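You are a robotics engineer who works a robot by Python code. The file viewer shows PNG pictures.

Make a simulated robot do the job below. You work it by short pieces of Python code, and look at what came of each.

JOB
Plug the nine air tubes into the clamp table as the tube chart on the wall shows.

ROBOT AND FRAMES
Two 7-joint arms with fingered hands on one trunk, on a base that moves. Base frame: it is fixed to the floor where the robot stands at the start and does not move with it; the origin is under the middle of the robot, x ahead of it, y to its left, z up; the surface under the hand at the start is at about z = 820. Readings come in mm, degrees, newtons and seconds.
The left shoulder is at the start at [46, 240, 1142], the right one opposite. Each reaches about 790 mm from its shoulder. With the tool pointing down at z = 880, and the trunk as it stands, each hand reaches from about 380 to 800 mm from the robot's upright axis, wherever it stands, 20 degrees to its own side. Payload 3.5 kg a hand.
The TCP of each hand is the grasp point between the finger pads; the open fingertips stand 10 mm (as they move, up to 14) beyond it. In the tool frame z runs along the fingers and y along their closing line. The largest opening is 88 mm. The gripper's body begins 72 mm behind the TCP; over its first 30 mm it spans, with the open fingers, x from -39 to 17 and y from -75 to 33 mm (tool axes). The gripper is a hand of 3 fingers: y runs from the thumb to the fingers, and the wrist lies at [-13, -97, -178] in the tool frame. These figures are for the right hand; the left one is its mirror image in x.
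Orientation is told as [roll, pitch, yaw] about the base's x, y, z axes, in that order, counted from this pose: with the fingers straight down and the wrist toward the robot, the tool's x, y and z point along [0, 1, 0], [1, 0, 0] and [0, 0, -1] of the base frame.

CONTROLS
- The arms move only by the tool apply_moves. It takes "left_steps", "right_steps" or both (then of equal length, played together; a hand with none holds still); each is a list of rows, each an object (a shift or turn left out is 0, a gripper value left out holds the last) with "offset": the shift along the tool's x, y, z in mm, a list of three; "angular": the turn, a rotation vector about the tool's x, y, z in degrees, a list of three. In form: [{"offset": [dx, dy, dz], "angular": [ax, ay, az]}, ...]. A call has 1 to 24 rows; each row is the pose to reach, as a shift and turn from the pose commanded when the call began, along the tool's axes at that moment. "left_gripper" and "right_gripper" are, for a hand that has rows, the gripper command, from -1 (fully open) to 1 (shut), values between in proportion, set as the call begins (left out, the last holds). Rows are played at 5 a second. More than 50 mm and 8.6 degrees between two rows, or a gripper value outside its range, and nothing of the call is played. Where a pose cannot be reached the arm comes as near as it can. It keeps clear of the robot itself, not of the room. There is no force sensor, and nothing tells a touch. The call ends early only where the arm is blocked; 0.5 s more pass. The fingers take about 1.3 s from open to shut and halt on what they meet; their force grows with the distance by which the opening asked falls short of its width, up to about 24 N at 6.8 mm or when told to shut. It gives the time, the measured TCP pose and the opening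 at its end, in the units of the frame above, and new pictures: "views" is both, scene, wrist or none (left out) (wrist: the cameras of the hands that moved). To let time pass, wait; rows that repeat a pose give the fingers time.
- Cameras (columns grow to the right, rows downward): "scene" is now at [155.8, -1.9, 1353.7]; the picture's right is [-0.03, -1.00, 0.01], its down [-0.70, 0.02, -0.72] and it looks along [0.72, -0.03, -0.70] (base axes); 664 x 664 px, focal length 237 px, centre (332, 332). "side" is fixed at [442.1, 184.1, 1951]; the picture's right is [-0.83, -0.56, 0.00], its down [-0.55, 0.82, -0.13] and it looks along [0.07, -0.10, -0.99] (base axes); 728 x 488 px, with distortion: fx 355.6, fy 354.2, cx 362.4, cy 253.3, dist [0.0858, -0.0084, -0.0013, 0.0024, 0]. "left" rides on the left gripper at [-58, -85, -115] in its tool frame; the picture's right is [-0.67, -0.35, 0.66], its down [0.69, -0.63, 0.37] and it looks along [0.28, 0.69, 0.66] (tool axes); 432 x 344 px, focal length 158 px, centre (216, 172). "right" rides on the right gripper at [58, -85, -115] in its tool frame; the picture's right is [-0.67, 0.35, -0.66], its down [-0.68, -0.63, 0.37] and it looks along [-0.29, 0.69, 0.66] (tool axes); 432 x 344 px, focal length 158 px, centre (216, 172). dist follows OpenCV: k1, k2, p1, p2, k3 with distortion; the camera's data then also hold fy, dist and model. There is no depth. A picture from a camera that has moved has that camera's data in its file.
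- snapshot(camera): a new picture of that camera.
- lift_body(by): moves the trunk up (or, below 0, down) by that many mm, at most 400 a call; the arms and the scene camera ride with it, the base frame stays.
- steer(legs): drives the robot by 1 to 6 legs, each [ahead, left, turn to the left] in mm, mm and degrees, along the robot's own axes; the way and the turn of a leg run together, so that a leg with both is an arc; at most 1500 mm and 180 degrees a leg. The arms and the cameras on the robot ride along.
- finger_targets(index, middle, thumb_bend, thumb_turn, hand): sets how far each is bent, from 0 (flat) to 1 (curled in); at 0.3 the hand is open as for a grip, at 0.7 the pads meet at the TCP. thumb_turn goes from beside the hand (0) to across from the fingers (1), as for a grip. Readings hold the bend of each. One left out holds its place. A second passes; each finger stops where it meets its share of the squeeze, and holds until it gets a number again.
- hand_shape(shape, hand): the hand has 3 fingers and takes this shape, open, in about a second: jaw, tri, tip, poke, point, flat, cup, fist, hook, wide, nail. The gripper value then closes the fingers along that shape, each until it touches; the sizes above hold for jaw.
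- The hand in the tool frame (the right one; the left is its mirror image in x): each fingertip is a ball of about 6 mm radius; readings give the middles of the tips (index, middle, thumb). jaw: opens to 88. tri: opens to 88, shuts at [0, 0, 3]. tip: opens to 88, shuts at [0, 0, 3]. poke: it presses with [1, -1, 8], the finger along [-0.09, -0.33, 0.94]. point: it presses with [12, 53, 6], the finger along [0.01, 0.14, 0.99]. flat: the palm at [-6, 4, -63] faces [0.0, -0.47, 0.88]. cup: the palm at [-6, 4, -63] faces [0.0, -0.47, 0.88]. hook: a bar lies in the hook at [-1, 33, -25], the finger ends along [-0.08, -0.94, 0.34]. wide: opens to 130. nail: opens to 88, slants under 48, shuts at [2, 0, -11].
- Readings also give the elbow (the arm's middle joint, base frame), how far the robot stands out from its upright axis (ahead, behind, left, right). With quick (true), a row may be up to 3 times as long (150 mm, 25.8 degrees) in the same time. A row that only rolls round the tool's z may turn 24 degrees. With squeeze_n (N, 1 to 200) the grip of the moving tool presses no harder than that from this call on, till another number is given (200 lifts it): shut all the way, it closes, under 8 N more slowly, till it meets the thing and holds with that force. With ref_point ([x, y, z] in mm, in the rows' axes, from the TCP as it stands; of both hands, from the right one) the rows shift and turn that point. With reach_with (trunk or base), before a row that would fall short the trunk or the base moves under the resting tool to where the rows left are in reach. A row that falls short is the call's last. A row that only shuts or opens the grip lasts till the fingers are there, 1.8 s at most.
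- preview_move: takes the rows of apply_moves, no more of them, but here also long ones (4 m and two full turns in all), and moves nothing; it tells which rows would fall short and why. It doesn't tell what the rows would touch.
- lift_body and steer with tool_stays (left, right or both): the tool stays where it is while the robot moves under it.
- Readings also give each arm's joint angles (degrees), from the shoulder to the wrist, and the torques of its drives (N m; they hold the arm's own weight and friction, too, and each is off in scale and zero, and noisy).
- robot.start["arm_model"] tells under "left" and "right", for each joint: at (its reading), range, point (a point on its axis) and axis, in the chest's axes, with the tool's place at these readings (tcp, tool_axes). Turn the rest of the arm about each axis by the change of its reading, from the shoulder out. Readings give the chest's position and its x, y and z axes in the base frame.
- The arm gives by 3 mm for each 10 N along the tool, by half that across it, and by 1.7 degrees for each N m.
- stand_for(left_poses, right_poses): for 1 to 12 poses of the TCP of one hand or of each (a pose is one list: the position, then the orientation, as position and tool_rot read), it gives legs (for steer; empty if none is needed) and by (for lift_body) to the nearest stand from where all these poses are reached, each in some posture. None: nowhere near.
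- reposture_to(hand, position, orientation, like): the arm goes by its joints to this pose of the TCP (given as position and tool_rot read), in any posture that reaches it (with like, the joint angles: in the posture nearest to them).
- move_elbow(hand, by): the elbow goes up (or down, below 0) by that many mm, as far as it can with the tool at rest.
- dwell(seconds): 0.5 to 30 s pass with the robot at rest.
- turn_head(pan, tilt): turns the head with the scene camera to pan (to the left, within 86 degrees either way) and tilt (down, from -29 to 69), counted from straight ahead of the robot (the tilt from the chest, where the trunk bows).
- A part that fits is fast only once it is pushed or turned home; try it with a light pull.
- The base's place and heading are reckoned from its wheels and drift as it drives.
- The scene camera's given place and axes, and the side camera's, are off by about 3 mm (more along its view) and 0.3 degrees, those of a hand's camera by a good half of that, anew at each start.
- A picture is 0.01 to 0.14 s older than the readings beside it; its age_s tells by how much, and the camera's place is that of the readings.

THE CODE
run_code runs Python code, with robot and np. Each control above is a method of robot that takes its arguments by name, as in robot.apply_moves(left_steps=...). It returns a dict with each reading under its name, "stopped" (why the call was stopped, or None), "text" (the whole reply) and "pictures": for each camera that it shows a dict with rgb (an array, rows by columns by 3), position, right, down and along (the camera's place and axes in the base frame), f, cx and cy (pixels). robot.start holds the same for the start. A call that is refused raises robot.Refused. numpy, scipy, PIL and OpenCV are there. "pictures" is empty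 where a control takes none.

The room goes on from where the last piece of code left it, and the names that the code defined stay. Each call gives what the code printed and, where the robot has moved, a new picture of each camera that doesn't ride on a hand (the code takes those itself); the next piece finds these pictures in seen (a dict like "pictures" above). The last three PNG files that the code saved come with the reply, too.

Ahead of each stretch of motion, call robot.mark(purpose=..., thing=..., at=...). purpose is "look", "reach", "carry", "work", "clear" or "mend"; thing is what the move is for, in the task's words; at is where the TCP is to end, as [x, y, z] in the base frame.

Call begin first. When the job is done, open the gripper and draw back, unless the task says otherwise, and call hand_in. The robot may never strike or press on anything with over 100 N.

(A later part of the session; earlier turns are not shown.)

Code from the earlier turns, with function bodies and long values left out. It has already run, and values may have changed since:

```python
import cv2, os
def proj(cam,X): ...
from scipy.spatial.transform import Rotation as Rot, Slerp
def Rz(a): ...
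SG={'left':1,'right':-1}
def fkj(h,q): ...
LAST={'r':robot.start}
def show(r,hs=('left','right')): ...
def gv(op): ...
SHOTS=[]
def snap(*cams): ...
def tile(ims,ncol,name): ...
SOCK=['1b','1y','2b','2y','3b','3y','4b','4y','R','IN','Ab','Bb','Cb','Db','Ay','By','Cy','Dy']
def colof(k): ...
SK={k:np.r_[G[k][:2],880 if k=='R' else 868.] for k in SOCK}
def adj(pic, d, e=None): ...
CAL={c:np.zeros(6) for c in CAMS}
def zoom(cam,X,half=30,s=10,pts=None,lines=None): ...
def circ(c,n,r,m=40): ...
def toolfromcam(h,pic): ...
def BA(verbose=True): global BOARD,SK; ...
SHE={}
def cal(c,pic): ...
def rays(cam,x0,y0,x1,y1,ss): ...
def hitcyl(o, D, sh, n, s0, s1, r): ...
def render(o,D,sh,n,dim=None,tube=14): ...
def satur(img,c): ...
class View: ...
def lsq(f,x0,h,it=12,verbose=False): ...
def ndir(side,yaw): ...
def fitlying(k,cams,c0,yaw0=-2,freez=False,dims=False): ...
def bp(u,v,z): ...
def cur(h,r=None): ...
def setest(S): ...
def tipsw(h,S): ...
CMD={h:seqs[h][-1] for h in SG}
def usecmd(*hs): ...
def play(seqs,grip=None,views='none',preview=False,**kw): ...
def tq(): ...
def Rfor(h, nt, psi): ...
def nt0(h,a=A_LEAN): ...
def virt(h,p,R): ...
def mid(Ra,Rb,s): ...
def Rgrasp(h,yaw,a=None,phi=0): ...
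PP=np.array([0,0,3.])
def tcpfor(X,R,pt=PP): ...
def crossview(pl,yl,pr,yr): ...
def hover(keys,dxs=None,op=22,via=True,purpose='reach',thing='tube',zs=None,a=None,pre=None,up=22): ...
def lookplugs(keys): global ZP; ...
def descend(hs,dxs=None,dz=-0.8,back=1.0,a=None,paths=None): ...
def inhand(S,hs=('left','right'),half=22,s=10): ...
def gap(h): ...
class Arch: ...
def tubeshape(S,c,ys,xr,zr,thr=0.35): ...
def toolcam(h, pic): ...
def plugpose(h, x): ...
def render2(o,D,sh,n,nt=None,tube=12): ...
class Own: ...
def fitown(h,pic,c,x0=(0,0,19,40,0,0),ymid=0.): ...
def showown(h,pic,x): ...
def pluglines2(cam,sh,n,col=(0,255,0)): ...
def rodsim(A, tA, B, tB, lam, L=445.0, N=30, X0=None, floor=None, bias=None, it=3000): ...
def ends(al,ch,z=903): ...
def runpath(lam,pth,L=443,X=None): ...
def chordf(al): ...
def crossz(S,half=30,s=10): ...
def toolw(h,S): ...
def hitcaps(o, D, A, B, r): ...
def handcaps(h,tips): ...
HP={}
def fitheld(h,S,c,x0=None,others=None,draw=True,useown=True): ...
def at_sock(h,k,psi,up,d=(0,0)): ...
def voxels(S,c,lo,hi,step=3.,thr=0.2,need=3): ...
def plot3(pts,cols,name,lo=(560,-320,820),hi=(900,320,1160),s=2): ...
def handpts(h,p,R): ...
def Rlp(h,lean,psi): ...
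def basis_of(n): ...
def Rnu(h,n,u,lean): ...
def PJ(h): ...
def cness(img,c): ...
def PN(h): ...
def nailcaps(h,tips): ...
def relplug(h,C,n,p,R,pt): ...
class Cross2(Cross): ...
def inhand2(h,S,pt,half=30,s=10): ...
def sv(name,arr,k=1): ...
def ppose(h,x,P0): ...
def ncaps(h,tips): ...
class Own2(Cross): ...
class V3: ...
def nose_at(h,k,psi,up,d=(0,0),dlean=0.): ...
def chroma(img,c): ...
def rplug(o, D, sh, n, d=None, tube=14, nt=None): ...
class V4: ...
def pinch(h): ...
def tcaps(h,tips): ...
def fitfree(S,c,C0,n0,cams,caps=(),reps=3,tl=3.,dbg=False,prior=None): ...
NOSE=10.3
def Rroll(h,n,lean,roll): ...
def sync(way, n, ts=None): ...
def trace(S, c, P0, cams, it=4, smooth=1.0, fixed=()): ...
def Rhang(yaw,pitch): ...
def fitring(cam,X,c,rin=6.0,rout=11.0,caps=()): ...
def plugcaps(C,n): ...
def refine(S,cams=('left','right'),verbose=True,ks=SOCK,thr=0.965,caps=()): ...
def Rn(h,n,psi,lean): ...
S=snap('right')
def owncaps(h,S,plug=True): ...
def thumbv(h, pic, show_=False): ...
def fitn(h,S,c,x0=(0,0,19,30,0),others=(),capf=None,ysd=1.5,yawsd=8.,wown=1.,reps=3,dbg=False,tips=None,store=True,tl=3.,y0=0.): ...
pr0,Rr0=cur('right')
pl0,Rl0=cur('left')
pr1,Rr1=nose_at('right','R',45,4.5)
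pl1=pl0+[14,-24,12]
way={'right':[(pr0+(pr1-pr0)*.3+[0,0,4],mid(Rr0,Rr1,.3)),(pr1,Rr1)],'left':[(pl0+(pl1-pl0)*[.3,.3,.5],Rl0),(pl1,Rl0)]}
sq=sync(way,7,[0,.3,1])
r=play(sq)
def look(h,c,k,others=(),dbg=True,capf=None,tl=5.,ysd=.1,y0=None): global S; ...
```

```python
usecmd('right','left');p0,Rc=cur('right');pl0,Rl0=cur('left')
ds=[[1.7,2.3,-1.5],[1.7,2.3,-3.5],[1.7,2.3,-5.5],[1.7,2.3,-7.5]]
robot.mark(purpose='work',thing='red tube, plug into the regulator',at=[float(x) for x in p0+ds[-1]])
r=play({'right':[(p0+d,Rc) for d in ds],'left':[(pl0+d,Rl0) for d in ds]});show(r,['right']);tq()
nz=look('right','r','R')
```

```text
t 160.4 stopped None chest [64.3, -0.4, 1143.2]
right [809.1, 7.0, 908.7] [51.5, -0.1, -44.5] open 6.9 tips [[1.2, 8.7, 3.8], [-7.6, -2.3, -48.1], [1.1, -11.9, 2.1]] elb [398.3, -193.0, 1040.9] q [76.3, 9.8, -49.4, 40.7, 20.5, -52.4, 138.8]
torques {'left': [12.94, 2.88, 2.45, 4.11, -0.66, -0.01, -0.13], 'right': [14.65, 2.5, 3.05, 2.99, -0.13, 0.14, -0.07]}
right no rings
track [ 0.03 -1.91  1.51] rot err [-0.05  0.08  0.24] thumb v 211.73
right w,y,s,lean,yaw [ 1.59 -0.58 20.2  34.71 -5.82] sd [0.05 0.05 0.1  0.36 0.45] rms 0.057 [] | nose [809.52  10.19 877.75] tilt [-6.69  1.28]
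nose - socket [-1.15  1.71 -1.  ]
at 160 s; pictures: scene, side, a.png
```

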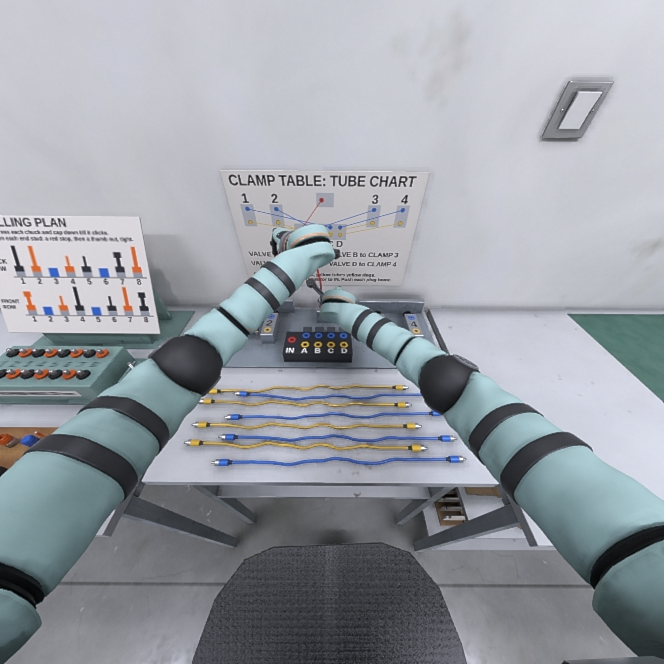

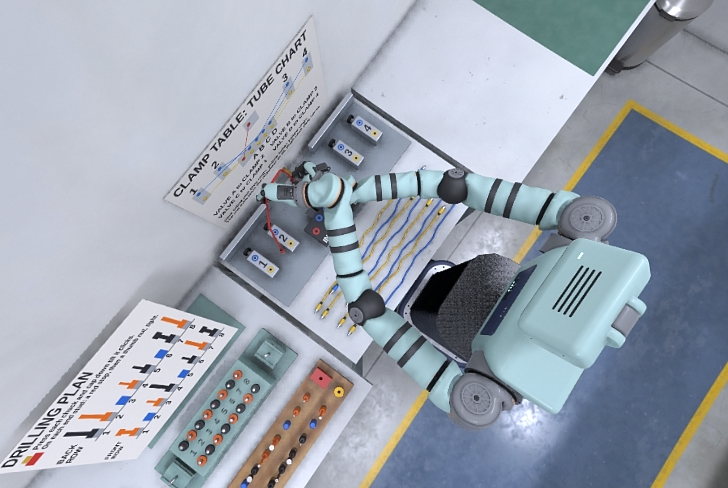

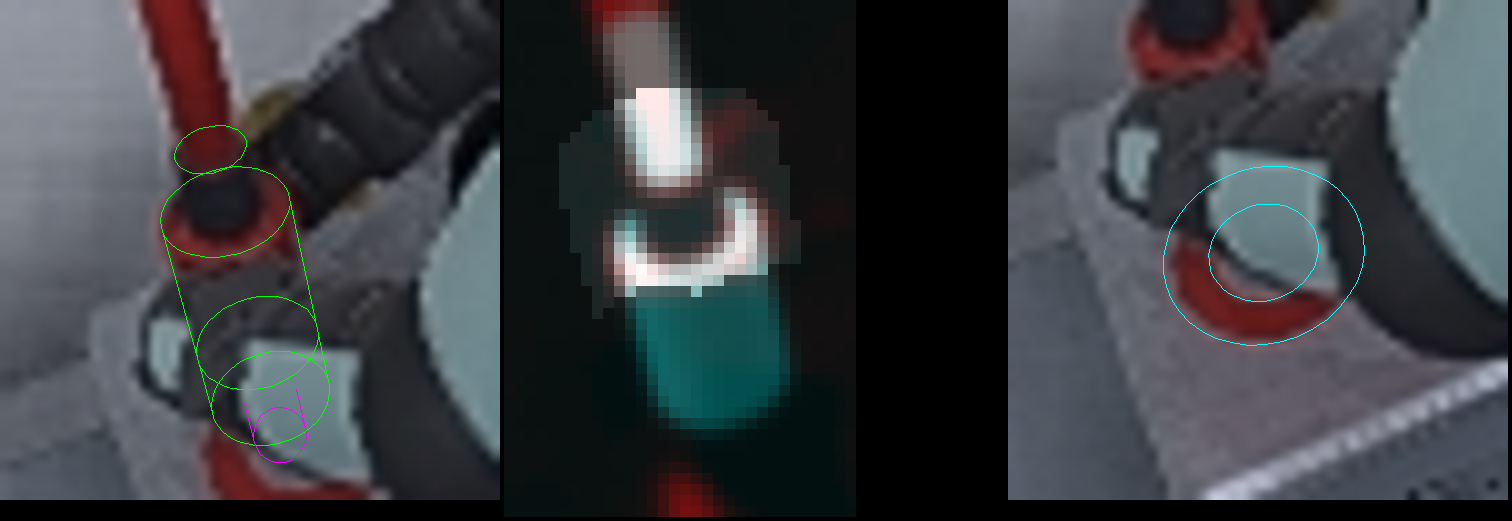

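```python
usecmd('right','left');p0,Rc=cur('right')
ds=[[-.6,.8,-1.],[-.8,1.0,-2.2]]
r=play({'right':[(p0+d,Rc) for d in ds]});show(r,['right']);tq()
nz=look('right','r','R',y0=-1.2)
```

```text
t 161.2 stopped None chest [62.5, 0.6, 1144.1]
right [808.4, 7.6, 906.1] [51.5, -0.1, -44.5] open 7.3 tips [[2.1, 7.3, 4.6], [-7.6, -2.3, -48.1], [1.1, -11.9, 2.1]] elb [398.3, -193.9, 1039.9] q [76.1, 9.7, -49.4, 40.7, 20.3, -52.4, 139.0]
torques {'left': [13.3, 3.38, 2.42, 3.96, -0.59, 0.02, -0.18], 'right': [15.05, 2.23, 2.91, 2.22, -0.04, 0.08, -0.13]}
right no rings
track [ 0.07 -2.45  0.26] rot err [-0.14  0.02  0.27] thumb v 211.06
right w,y,s,lean,yaw [ 1.1  -1.12 19.57 28.84 -7.19] sd [0.07 0.06 0.1  0.33 0.38] rms 0.064 [] | nose [805.52   8.97 875.27] tilt [-11.65  -1.97]
nose - socket [-5.15  0.49 -3.48]
at 161 s; pictures: scene, side, a.png
```

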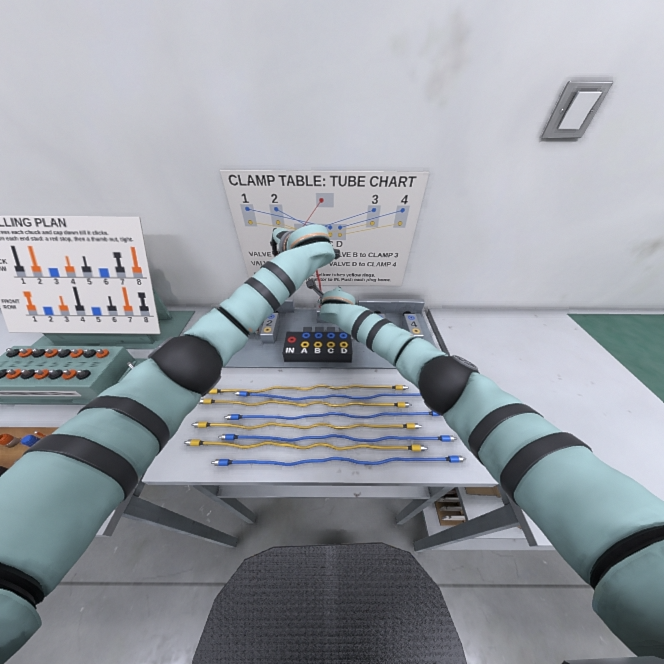

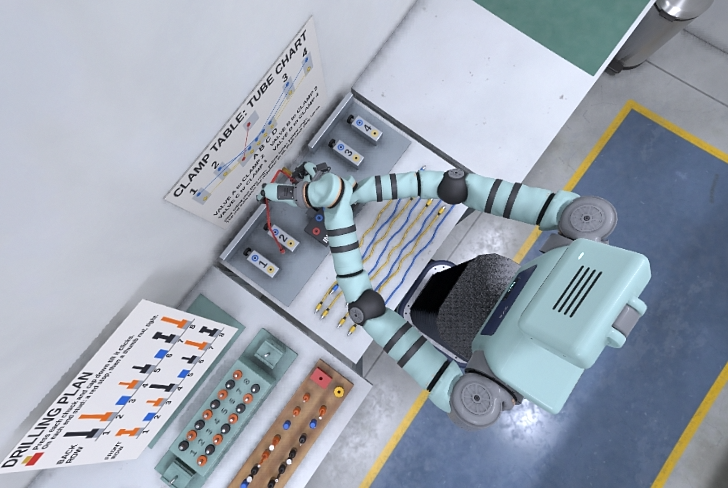

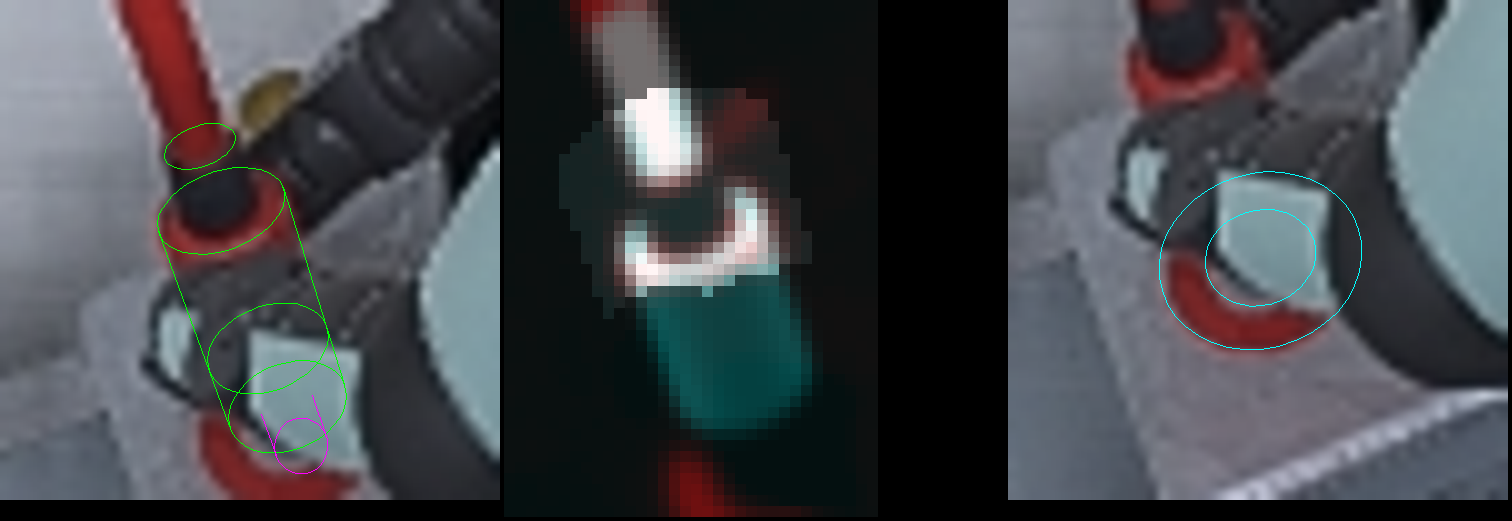

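```python
S=snap('right','scene','side','left');refine(S,('scene','left'))
cs=cal('scene',S['scene']);cd=cal('side',S['side']);cl_=cal('left',S['left'])
p,R=toolw('right',S);sh=p+R@HP['right']['sh'];n=R@HP['right']['n']
ring=[(circ(SK['R'],np.array([0,0,1.]),rr),(0,255,255)) for rr in (3.5,10.5)]
tile([zoom(cs,SK['R']+[0,0,15],16,20),zoom(cd,SK['R']+[0,0,15],16,20),zoom(cs,SK['R']+[0,0,15],16,20,lines=ring+pluglines2(cs,sh,n)),zoom(cd,SK['R']+[0,0,15],16,20,lines=ring+pluglines2(cd,sh,n))],2,'a.png')
print(proj(cl_,SK['R']));sv('b.png',S['left']['rgb'],2)
```

```text
scene rings ['2y', '4b', '4y', 'IN', 'Ab', 'Bb', 'Cb', 'Db', 'Ay', 'By', 'Cy', 'Dy'] e [-0.07 -0.06 -0.02  0.   -0.01  0.  ] rms 0.03
left rings ['1b', '2b'] e [ 0.52 -0.62  0.47  0.06 -0.03 -0.03] rms 0.04
[[514.4 305.6]]
at 161 s; pictures: a.png, b.png
```

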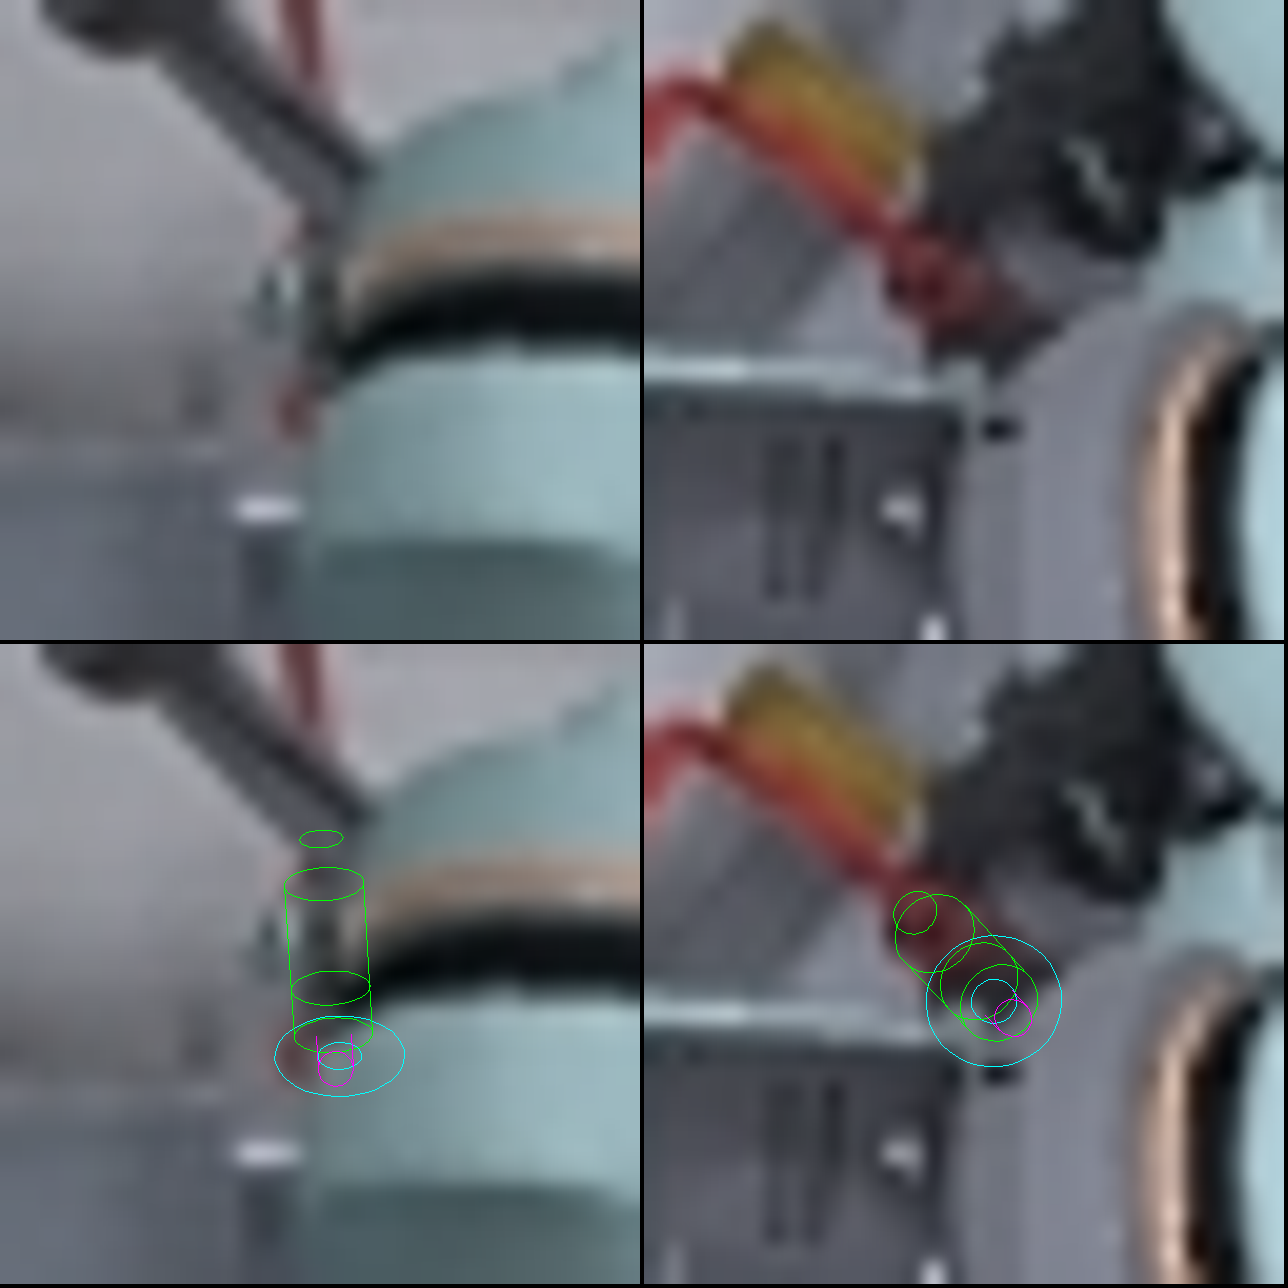

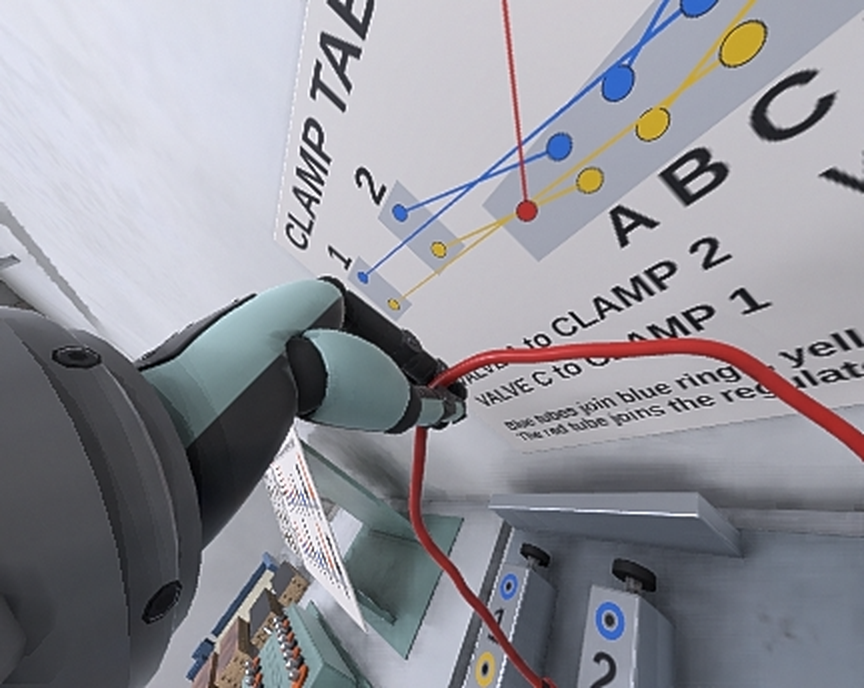

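```python
def jac(h,r,X):
    cp=np.array(r['chest position']);cR=np.array(r['chest axes']).T
    pp,RR,pts,axs=fkj(h,np.array(r[h+'_joint angles']));pts=pts@cR.T+cp;axs=axs@cR.T
    return np.cross(axs,np.array(X)-pts)/1000.
def force(h,r0,r1,X):
    J=jac(h,r1,X);dt=np.array(r1[h+'_joint torques'])-np.array(r0[h+'_joint torques']);sd=np.array([.9,.6,.4,.4,.05,.06,.025])
    F=np.linalg.lstsq(-J/sd[:,None],dt/sd,rcond=None)[0];cov=np.linalg.inv((J/sd[:,None]).T@(J/sd[:,None]))
    return F,np.sqrt(np.diag(cov)),(-J@F-dt)
rs={}
for sx in SHOTS: rs[sx['r']['time_s']]=sx['r']
with np.printoptions(precision=2):
    print(jac('right',rs[161.2],SK['R']))
    for a,b,k in ((159.0,160.4,'R'),(159.0,161.2,'R'),(100.4,107.2,'IN'),(108.3,107.2,'IN')): print(a,b,*force('right',rs[a],rs[b],SK[k]))
refine(S,('right',),caps=owncaps('right',S),thr=.9)
top=sh-34*n
P0=[top,top-25*n,top-50*n+[0,4,0],[815,35,1025],[806,62,1062],[796,92,1080]]
Pt,sn=trace(S,'r',P0,['side','scene','left','right'],smooth=.5)
for a,c_ in zip(Pt,sn): print(a.round(1),c_)
print(top)
```

```text
[[ 0.2   0.22  0.69]
 [ 0.29 -0.71  0.11]
 [ 0.08 -0.03  0.19]
 [-0.1   0.4   0.25]
 [-0.08  0.09 -0.08]
 [ 0.01  0.2   0.07]
 [ 0.02  0.03  0.03]]
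159.0 160.4 [-0.39 -0.32  2.54] [1.83 0.53 1.3 ] [ 0.65 -0.24  0.23 -0.28  0.02 -0.03  0.02]
159.0 161.2 [-0.72 -0.33  3.92] [1.85 0.52 1.29] [-0.63 -0.03  0.14  0.12  0.03 -0.05  0.04]
100.4 107.2 [-1.34 -1.    9.82] [2.36 1.05 0.59] [-0.55 -0.16  0.03 -0.14  0.   -0.01  0.02]
108.3 107.2 [-0.31 -0.79  9.8 ] [2.36 1.05 0.59] [-1.01 -0.43  0.1  -0.26  0.02 -0.03  0.04]
right no rings
[807.5   9.7 921.8] si ri 
[811.3  12.1 940.2] si ri 
[814.6  13.8 956.8] si ri 
[817.3  15.5 971.6] si sc le ri 
[819.4  17.7 984.7] si sc le ri 
[820.3  20.2 996.1] si sc le ri 
[ 820.3   22.1 1006.4] si le ri 
[ 819.6   24.2 1015.3] si le ri 
[ 817.9   28.  1023.1] si le ri 
[ 815.1   34.2 1030. ] si le ri 
[ 811.6   41.8 1037.2] si le ri 
[ 808.1   50.3 1044.9] si le 
[ 804.6   59.4 1052.5] si le 
[ 801.2   68.4 1060. ] le 
[ 797.6   77.1 1066.7] le 
[ 793.8   85.3 1072.7] le 
[ 790.3   92.7 1078.1] le 
[814.5  10.5 918.6]
at 161 s; pictures: none, as the robot has not moved
```

```python
usecmd('right');p0,Rc=cur('right');r_free=rs[159.0]
ds=[[.5,0,.9],[2.2,0,.9],[4.,0,.9]]
r=play({'right':[(p0+d,Rc) for d in ds]});show(r,['right']);print(force('right',r_free,r,SK['R'])[0])
nz=look('right','r','R',y0=-.9)
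```

```text
t 162.4 stopped None chest [64.0, -0.8, 1143.8]
right [813.1, 7.7, 906.9] [51.4, -0.1, -44.6] open 6.3 tips [[2.1, 7.3, 4.6], [-7.8, -1.4, -49.8], [2.1, -11.3, 2.1]] elb [397.2, -187.3, 1045.3] q [77.2, 8.8, -49.6, 37.7, 20.4, -50.6, 138.1]
[-1.5  0.3 -0.9]
right no rings
track [ 0.71 -2.57  0.11] rot err [-0.17  0.11  0.34] thumb v 211.24
right w,y,s,lean,yaw [ 2.7  -0.9  19.54 22.89 -6.35] sd [0.07 0.04 0.08 0.36 0.38] rms 0.046 [] | nose [809.53   7.29 876.15] tilt [-15.2   -6.71]
nose - socket [-1.14 -1.19 -2.6 ]
at 163 s; pictures: scene, side, a.png
```

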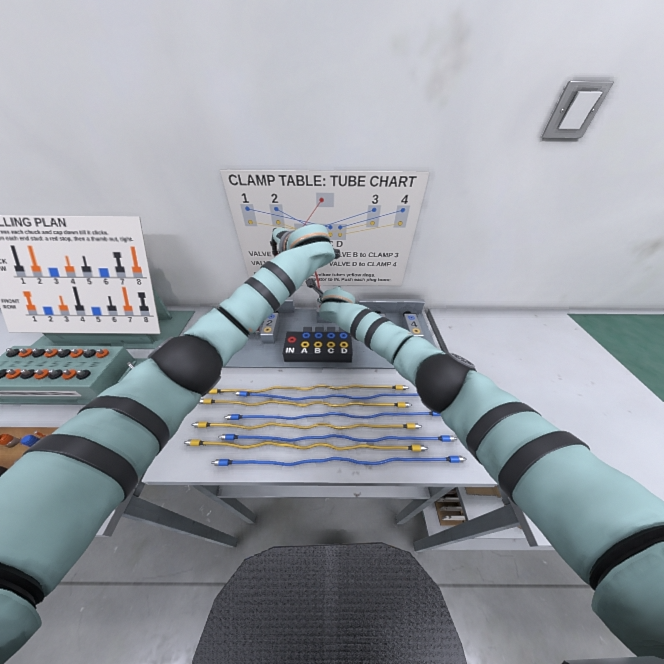

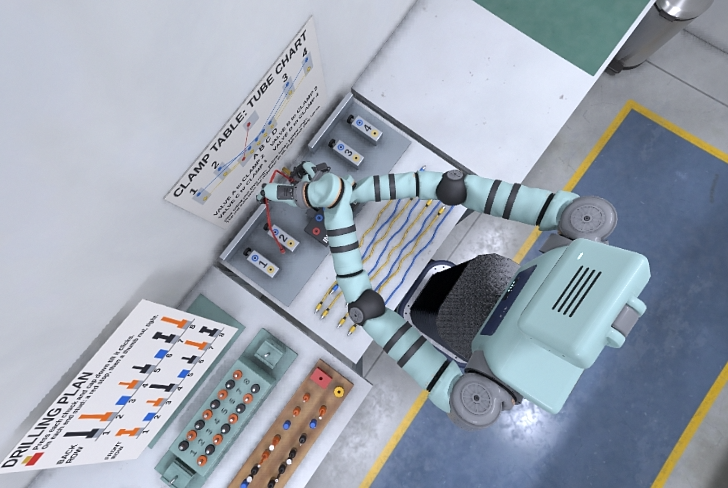

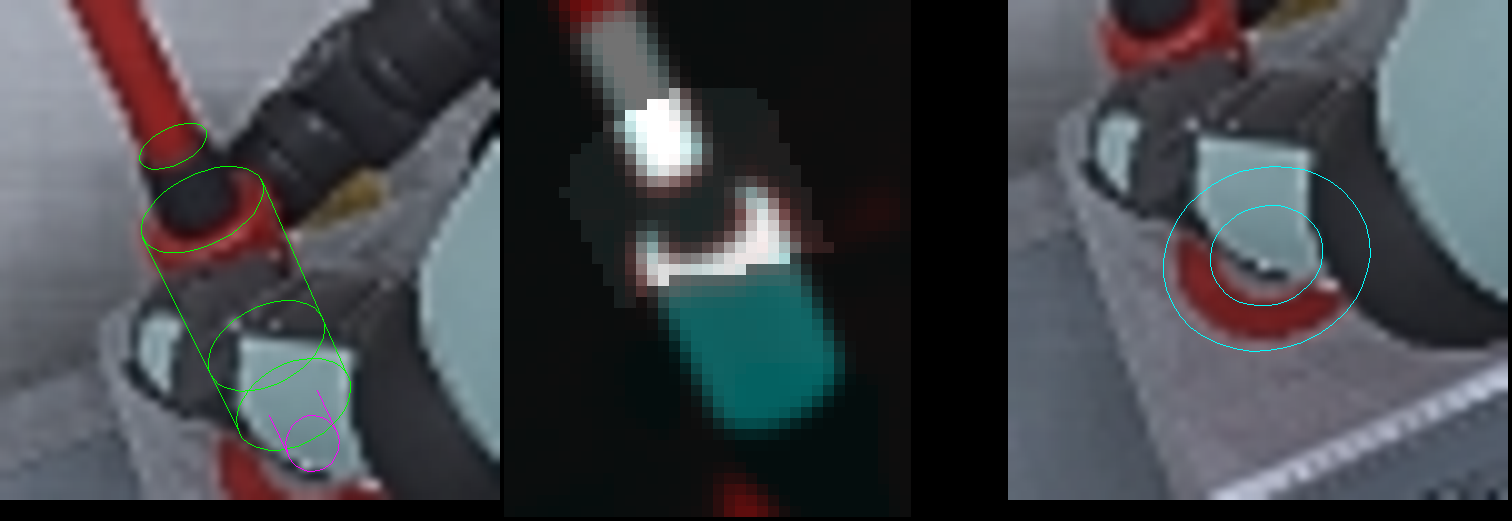

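```python
usecmd('right');p0,Rc=cur('right')
ds=[[-2,-.7,-.6],[-4.2,-1.4,-1.3],[-6.2,-2.,-2.2]]
r=play({'right':[(p0+d,Rc) for d in ds]});show(r,['right']);print(force('right',r_free,r,SK['R'])[0])
HP['right']['x'][3]=30
nz=look('right','r','R',y0=-.9)
```

```text
t 163.6 stopped None chest [63.7, -1.2, 1143.9]
right [806.7, 4.7, 907.1] [51.6, -0.2, -44.5] open 6.7 tips [[1.3, 8.3, 2.2], [-7.6, -2.0, -49.2], [1.8, -9.9, 2.1]] elb [397.1, -197.8, 1036.8] q [75.2, 10.3, -49.1, 42.6, 19.8, -53.3, 139.4]
[ 1.1 -0.9  4.2]
right no rings
track [ 0.44 -2.12  2.05] rot err [-0.02 -0.18  0.2 ] thumb v 211.05
right w,y,s,lean,yaw [ 2.79 -0.89 19.06 34.1  -2.51] sd [0.08 0.05 0.12 0.4  0.46] rms 0.058 [] | nose [808.81   8.61 875.72] tilt [-4.52 -1.46]
nose - socket [-1.86  0.14 -3.03]
at 164 s; pictures: scene, side, a.png
```

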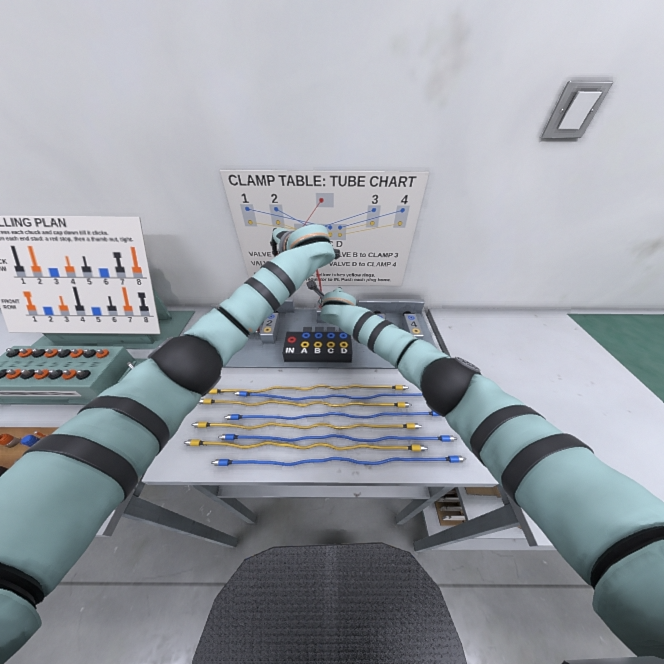

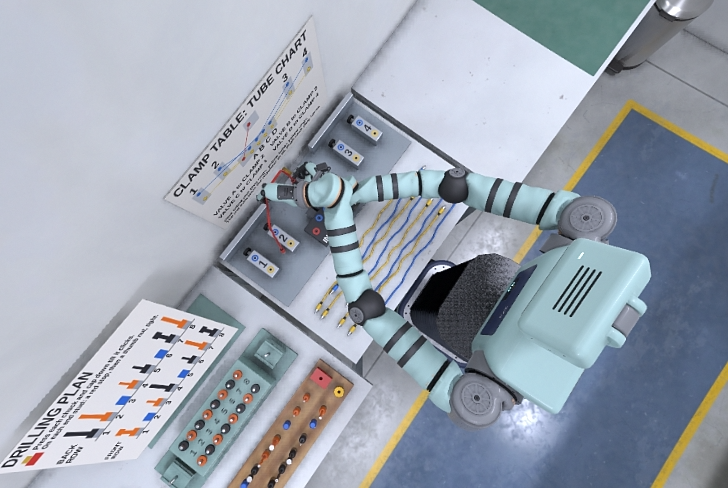

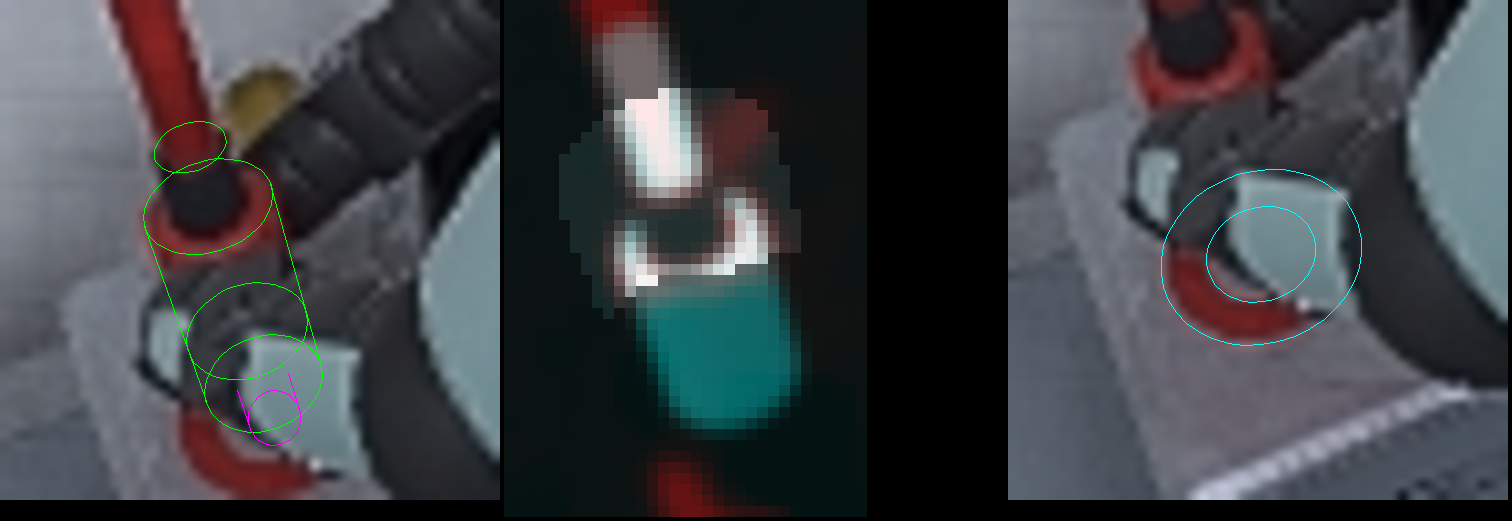

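```python
usecmd('right');p0,Rc=cur('right');Wd=np.array([.707,.707,0])
ds=[[0,0,1.],[0,0,1.2],1.2*Wd+[0,0,1.2]]
robot.mark(purpose='work',thing='red tube, plug into the regulator',at=[float(x) for x in p0+ds[-1]])
r=play({'right':[(p0+d,Rc) for d in ds]},grip={'right':gv(20)});show(r,['right']);print(force('right',r_free,r,SK['R'])[0])
```

```text
t 164.7 stopped None chest [64.1, -0.8, 1143.8]
right [808.5, 4.9, 904.0] [51.4, -0.1, -44.6] open 22.1 tips [[0.1, 15.6, 3.3], [-7.5, -3.2, -45.6], [0.4, -17.0, 2.3]] elb [395.7, -195.8, 1035.9] q [75.3, 10.2, -49.1, 42.4, 19.9, -53.3, 139.3]
[ 1.1  0.4 -0.7]
at 165 s; pictures: scene, side
```

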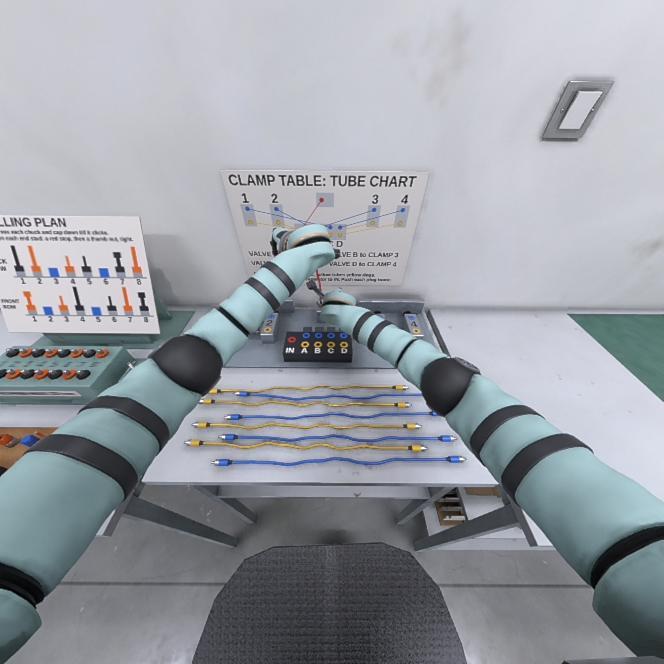

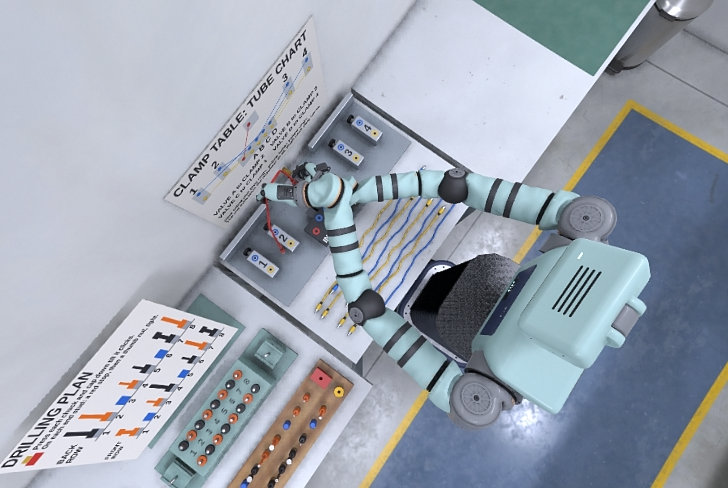

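```python
HP['right']['x'][0]=1.5
nz=look('right','r','R',y0=0,ysd=3.)
```

```text
right no rings
track [-0.64 -1.96 -0.12] rot err [-0.1  -0.01  0.24] thumb v 217.22
right w,y,s,lean,yaw [ 3.77 -0.03 18.19 34.03 -1.17] sd [0.12 0.15 0.21 0.38 0.48] rms 0.052 [] | nose [810.3    9.2  875.53] tilt [-3.8  -2.52]
nose - socket [-0.37  0.73 -3.22]
at 165 s; pictures: a.png
```

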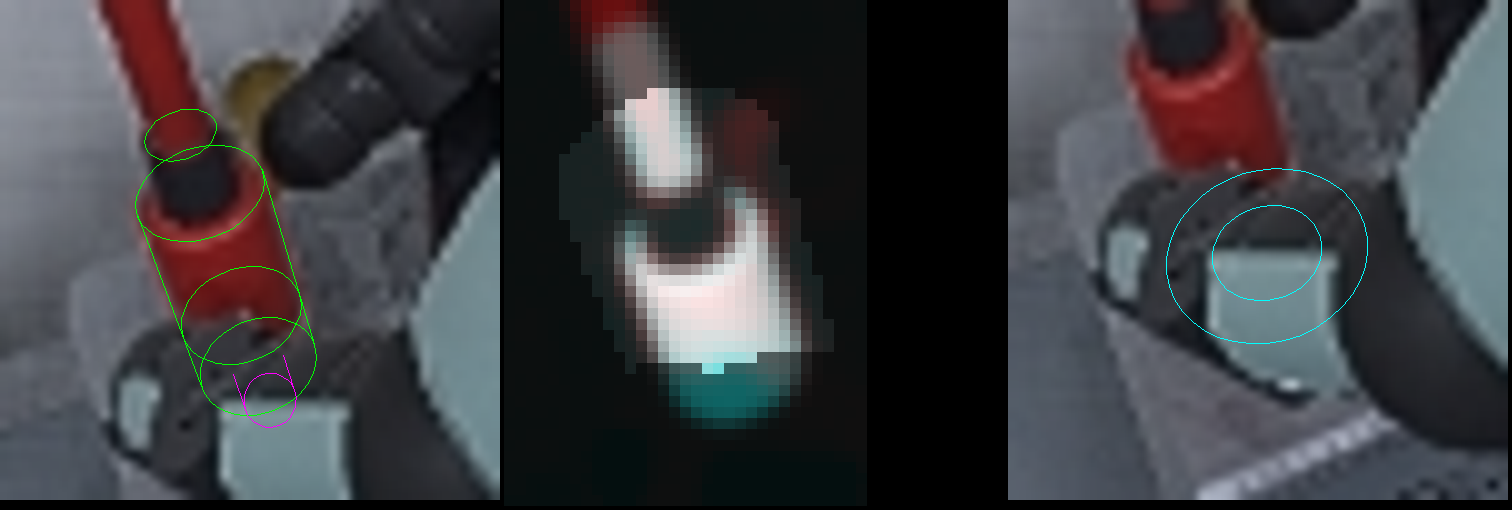

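```python
usecmd('right');p0,Rc=cur('right');p1=p0+3.4*Wd+[0,0,.3]
r=play({'right':[(p1,Rc)]});usecmd('right')
r=play({'right':[(p1,Rc)]*3},grip={'right':1.});HP['right']['x'][0]=.4
nz=look('right','r','R',y0=-.3)
usecmd('right')
ds=[-1.1*Wd+[0,0,-1.3],-2.*Wd+[0,0,-2.7],-2.2*Wd+[0,0,-4.]]
r=play({'right':[(p1+d,Rc) for d in ds]});show(r,['right']);print(force('right',r_free,r,SK['R'])[0])
HP['right']['x'][3]=37
nz=look('right','r','R',y0=-.5)
```

```text
right no rings
track [ 0.75 -3.86 -2.14] rot err [-0.2   0.15  0.24] thumb v 209.61
right w,y,s,lean,yaw [-1.63 -0.3  17.34 31.7  -6.99] sd [0.06 0.05 0.1  0.28 0.34] rms 0.055 [] | nose [807.34   7.24 875.44] tilt [-9.67 -0.16]
nose - socket [-3.33 -1.23 -3.31]
t 168.2 stopped None chest [61.8, 0.6, 1144.2]
right [809.1, 7.0, 905.0] [51.6, -0.2, -44.6] open 8.8 tips [[1.4, 10.5, 2.5], [-7.0, -2.8, -48.5], [0.8, -8.5, 1.4]] elb [397.1, -192.1, 1038.8] q [75.9, 9.3, -49.2, 40.1, 19.4, -51.7, 139.1]
[0.2 0.1 5.7]
right no rings
track [-0.66 -2.18  1.21] rot err [-0.09  0.03  0.25] thumb v 209.1
right w,y,s,lean,yaw [-1.27 -0.44 16.08 35.23 -7.34] sd [0.06 0.05 0.11 0.3  0.38] rms 0.058 [] | nose [805.8    9.03 875.79] tilt [-7.35  2.67]
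nose - socket [-4.87  0.55 -2.96]
at 168 s; pictures: scene, side, a.png
```

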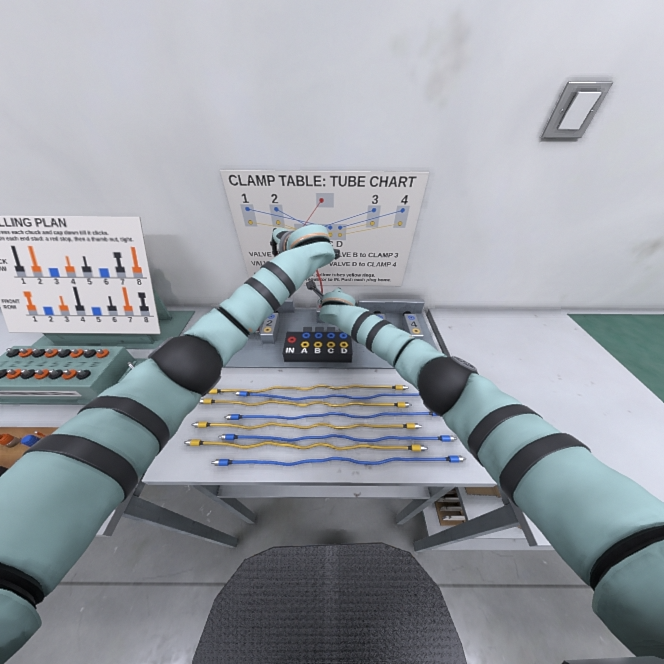

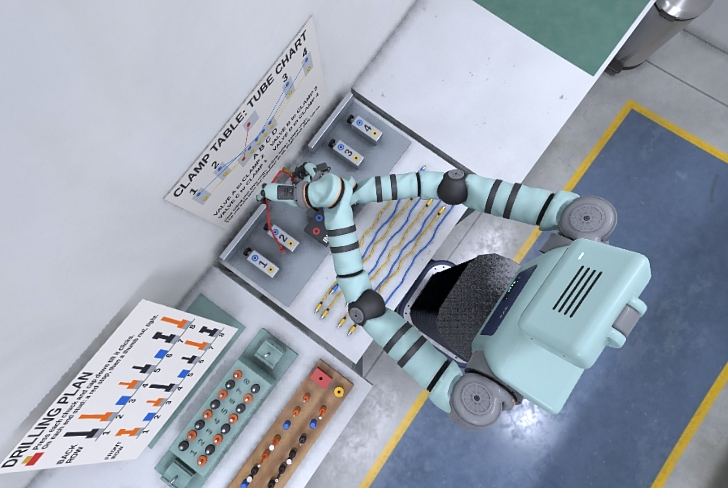

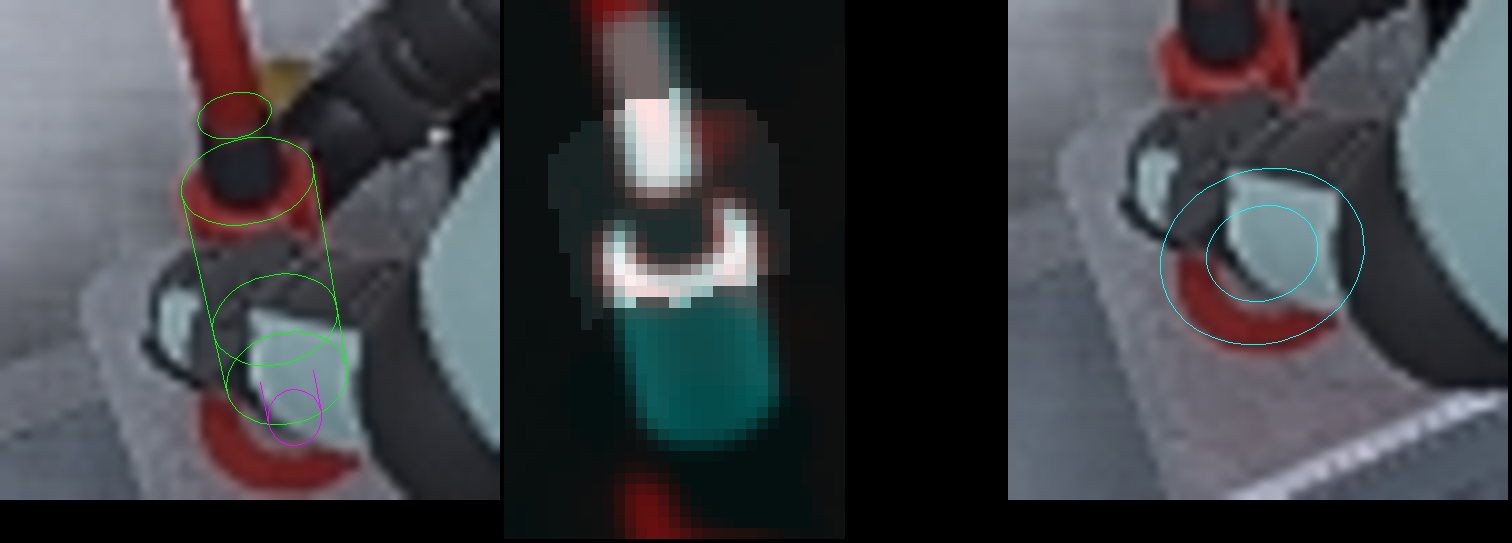

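```python
good=[]
for i,sx in enumerate(SHOTS):
    if sx['cam'] in SG and i>=114:
        keep=SHE.get(id(sx['pic']));cam=adj(sx['pic'],CAL[sx['cam']],keep);k=0
        for q in SOCK:
            f=fitring(cam,SK[q],colof(q))
            if f and f['cc']>.965 and np.linalg.norm(f['uv']-proj(cam,SK[q])[0])<.15: k+=1
        if k>=5: good.append(i)
print(good)
EX=Rz(-2.0)@np.array([1.,0,0]);EY=Rz(-2.0)@np.array([0,1.,0]);EZ=np.array([0,0,1.])
CHP=dict(d=884.,ty=0.,tz=0.)
def chpt(a,b,P=None):
    P=P or CHP;a=np.asarray(a,float);b=np.asarray(b,float)
    return (P['d']+P['ty']*a+P['tz']*(b-950))[...,None]*EX+a[...,None]*EY+b[...,None]*EZ
def gray(pic): return np.asarray(pic['rgb']).astype(np.float32).mean(-1)
def ortho(cam,a0,a1,b0,b1,res=.5,P=None):
    A,B=np.meshgrid(np.arange(a1,a0,-res),np.arange(b1,b0,-res));X=chpt(A,B,P);uv=proj(cam,X.reshape(-1,3)).reshape(*A.shape,2).astype(np.float32)-.5
    im=cv2.remap(gray(cam),uv[...,0],uv[...,1],cv2.INTER_CUBIC,borderValue=-1000);im[(X-cam['position'])@cam['along']<20]=-1000;return im
ims=[np.clip(np.dstack([ortho(cal(SHOTS[i]['cam'],SHOTS[i]['pic']),-300,300,850,1150,1.)]*3),0,255).astype(np.uint8) for i in good[:12]]
tile(ims,3,'a.png')
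```

```text
[114, 115, 117, 121, 123, 124, 126, 128, 132, 136, 140, 143, 145, 147, 148, 149]
at 168 s; pictures: a.png
```

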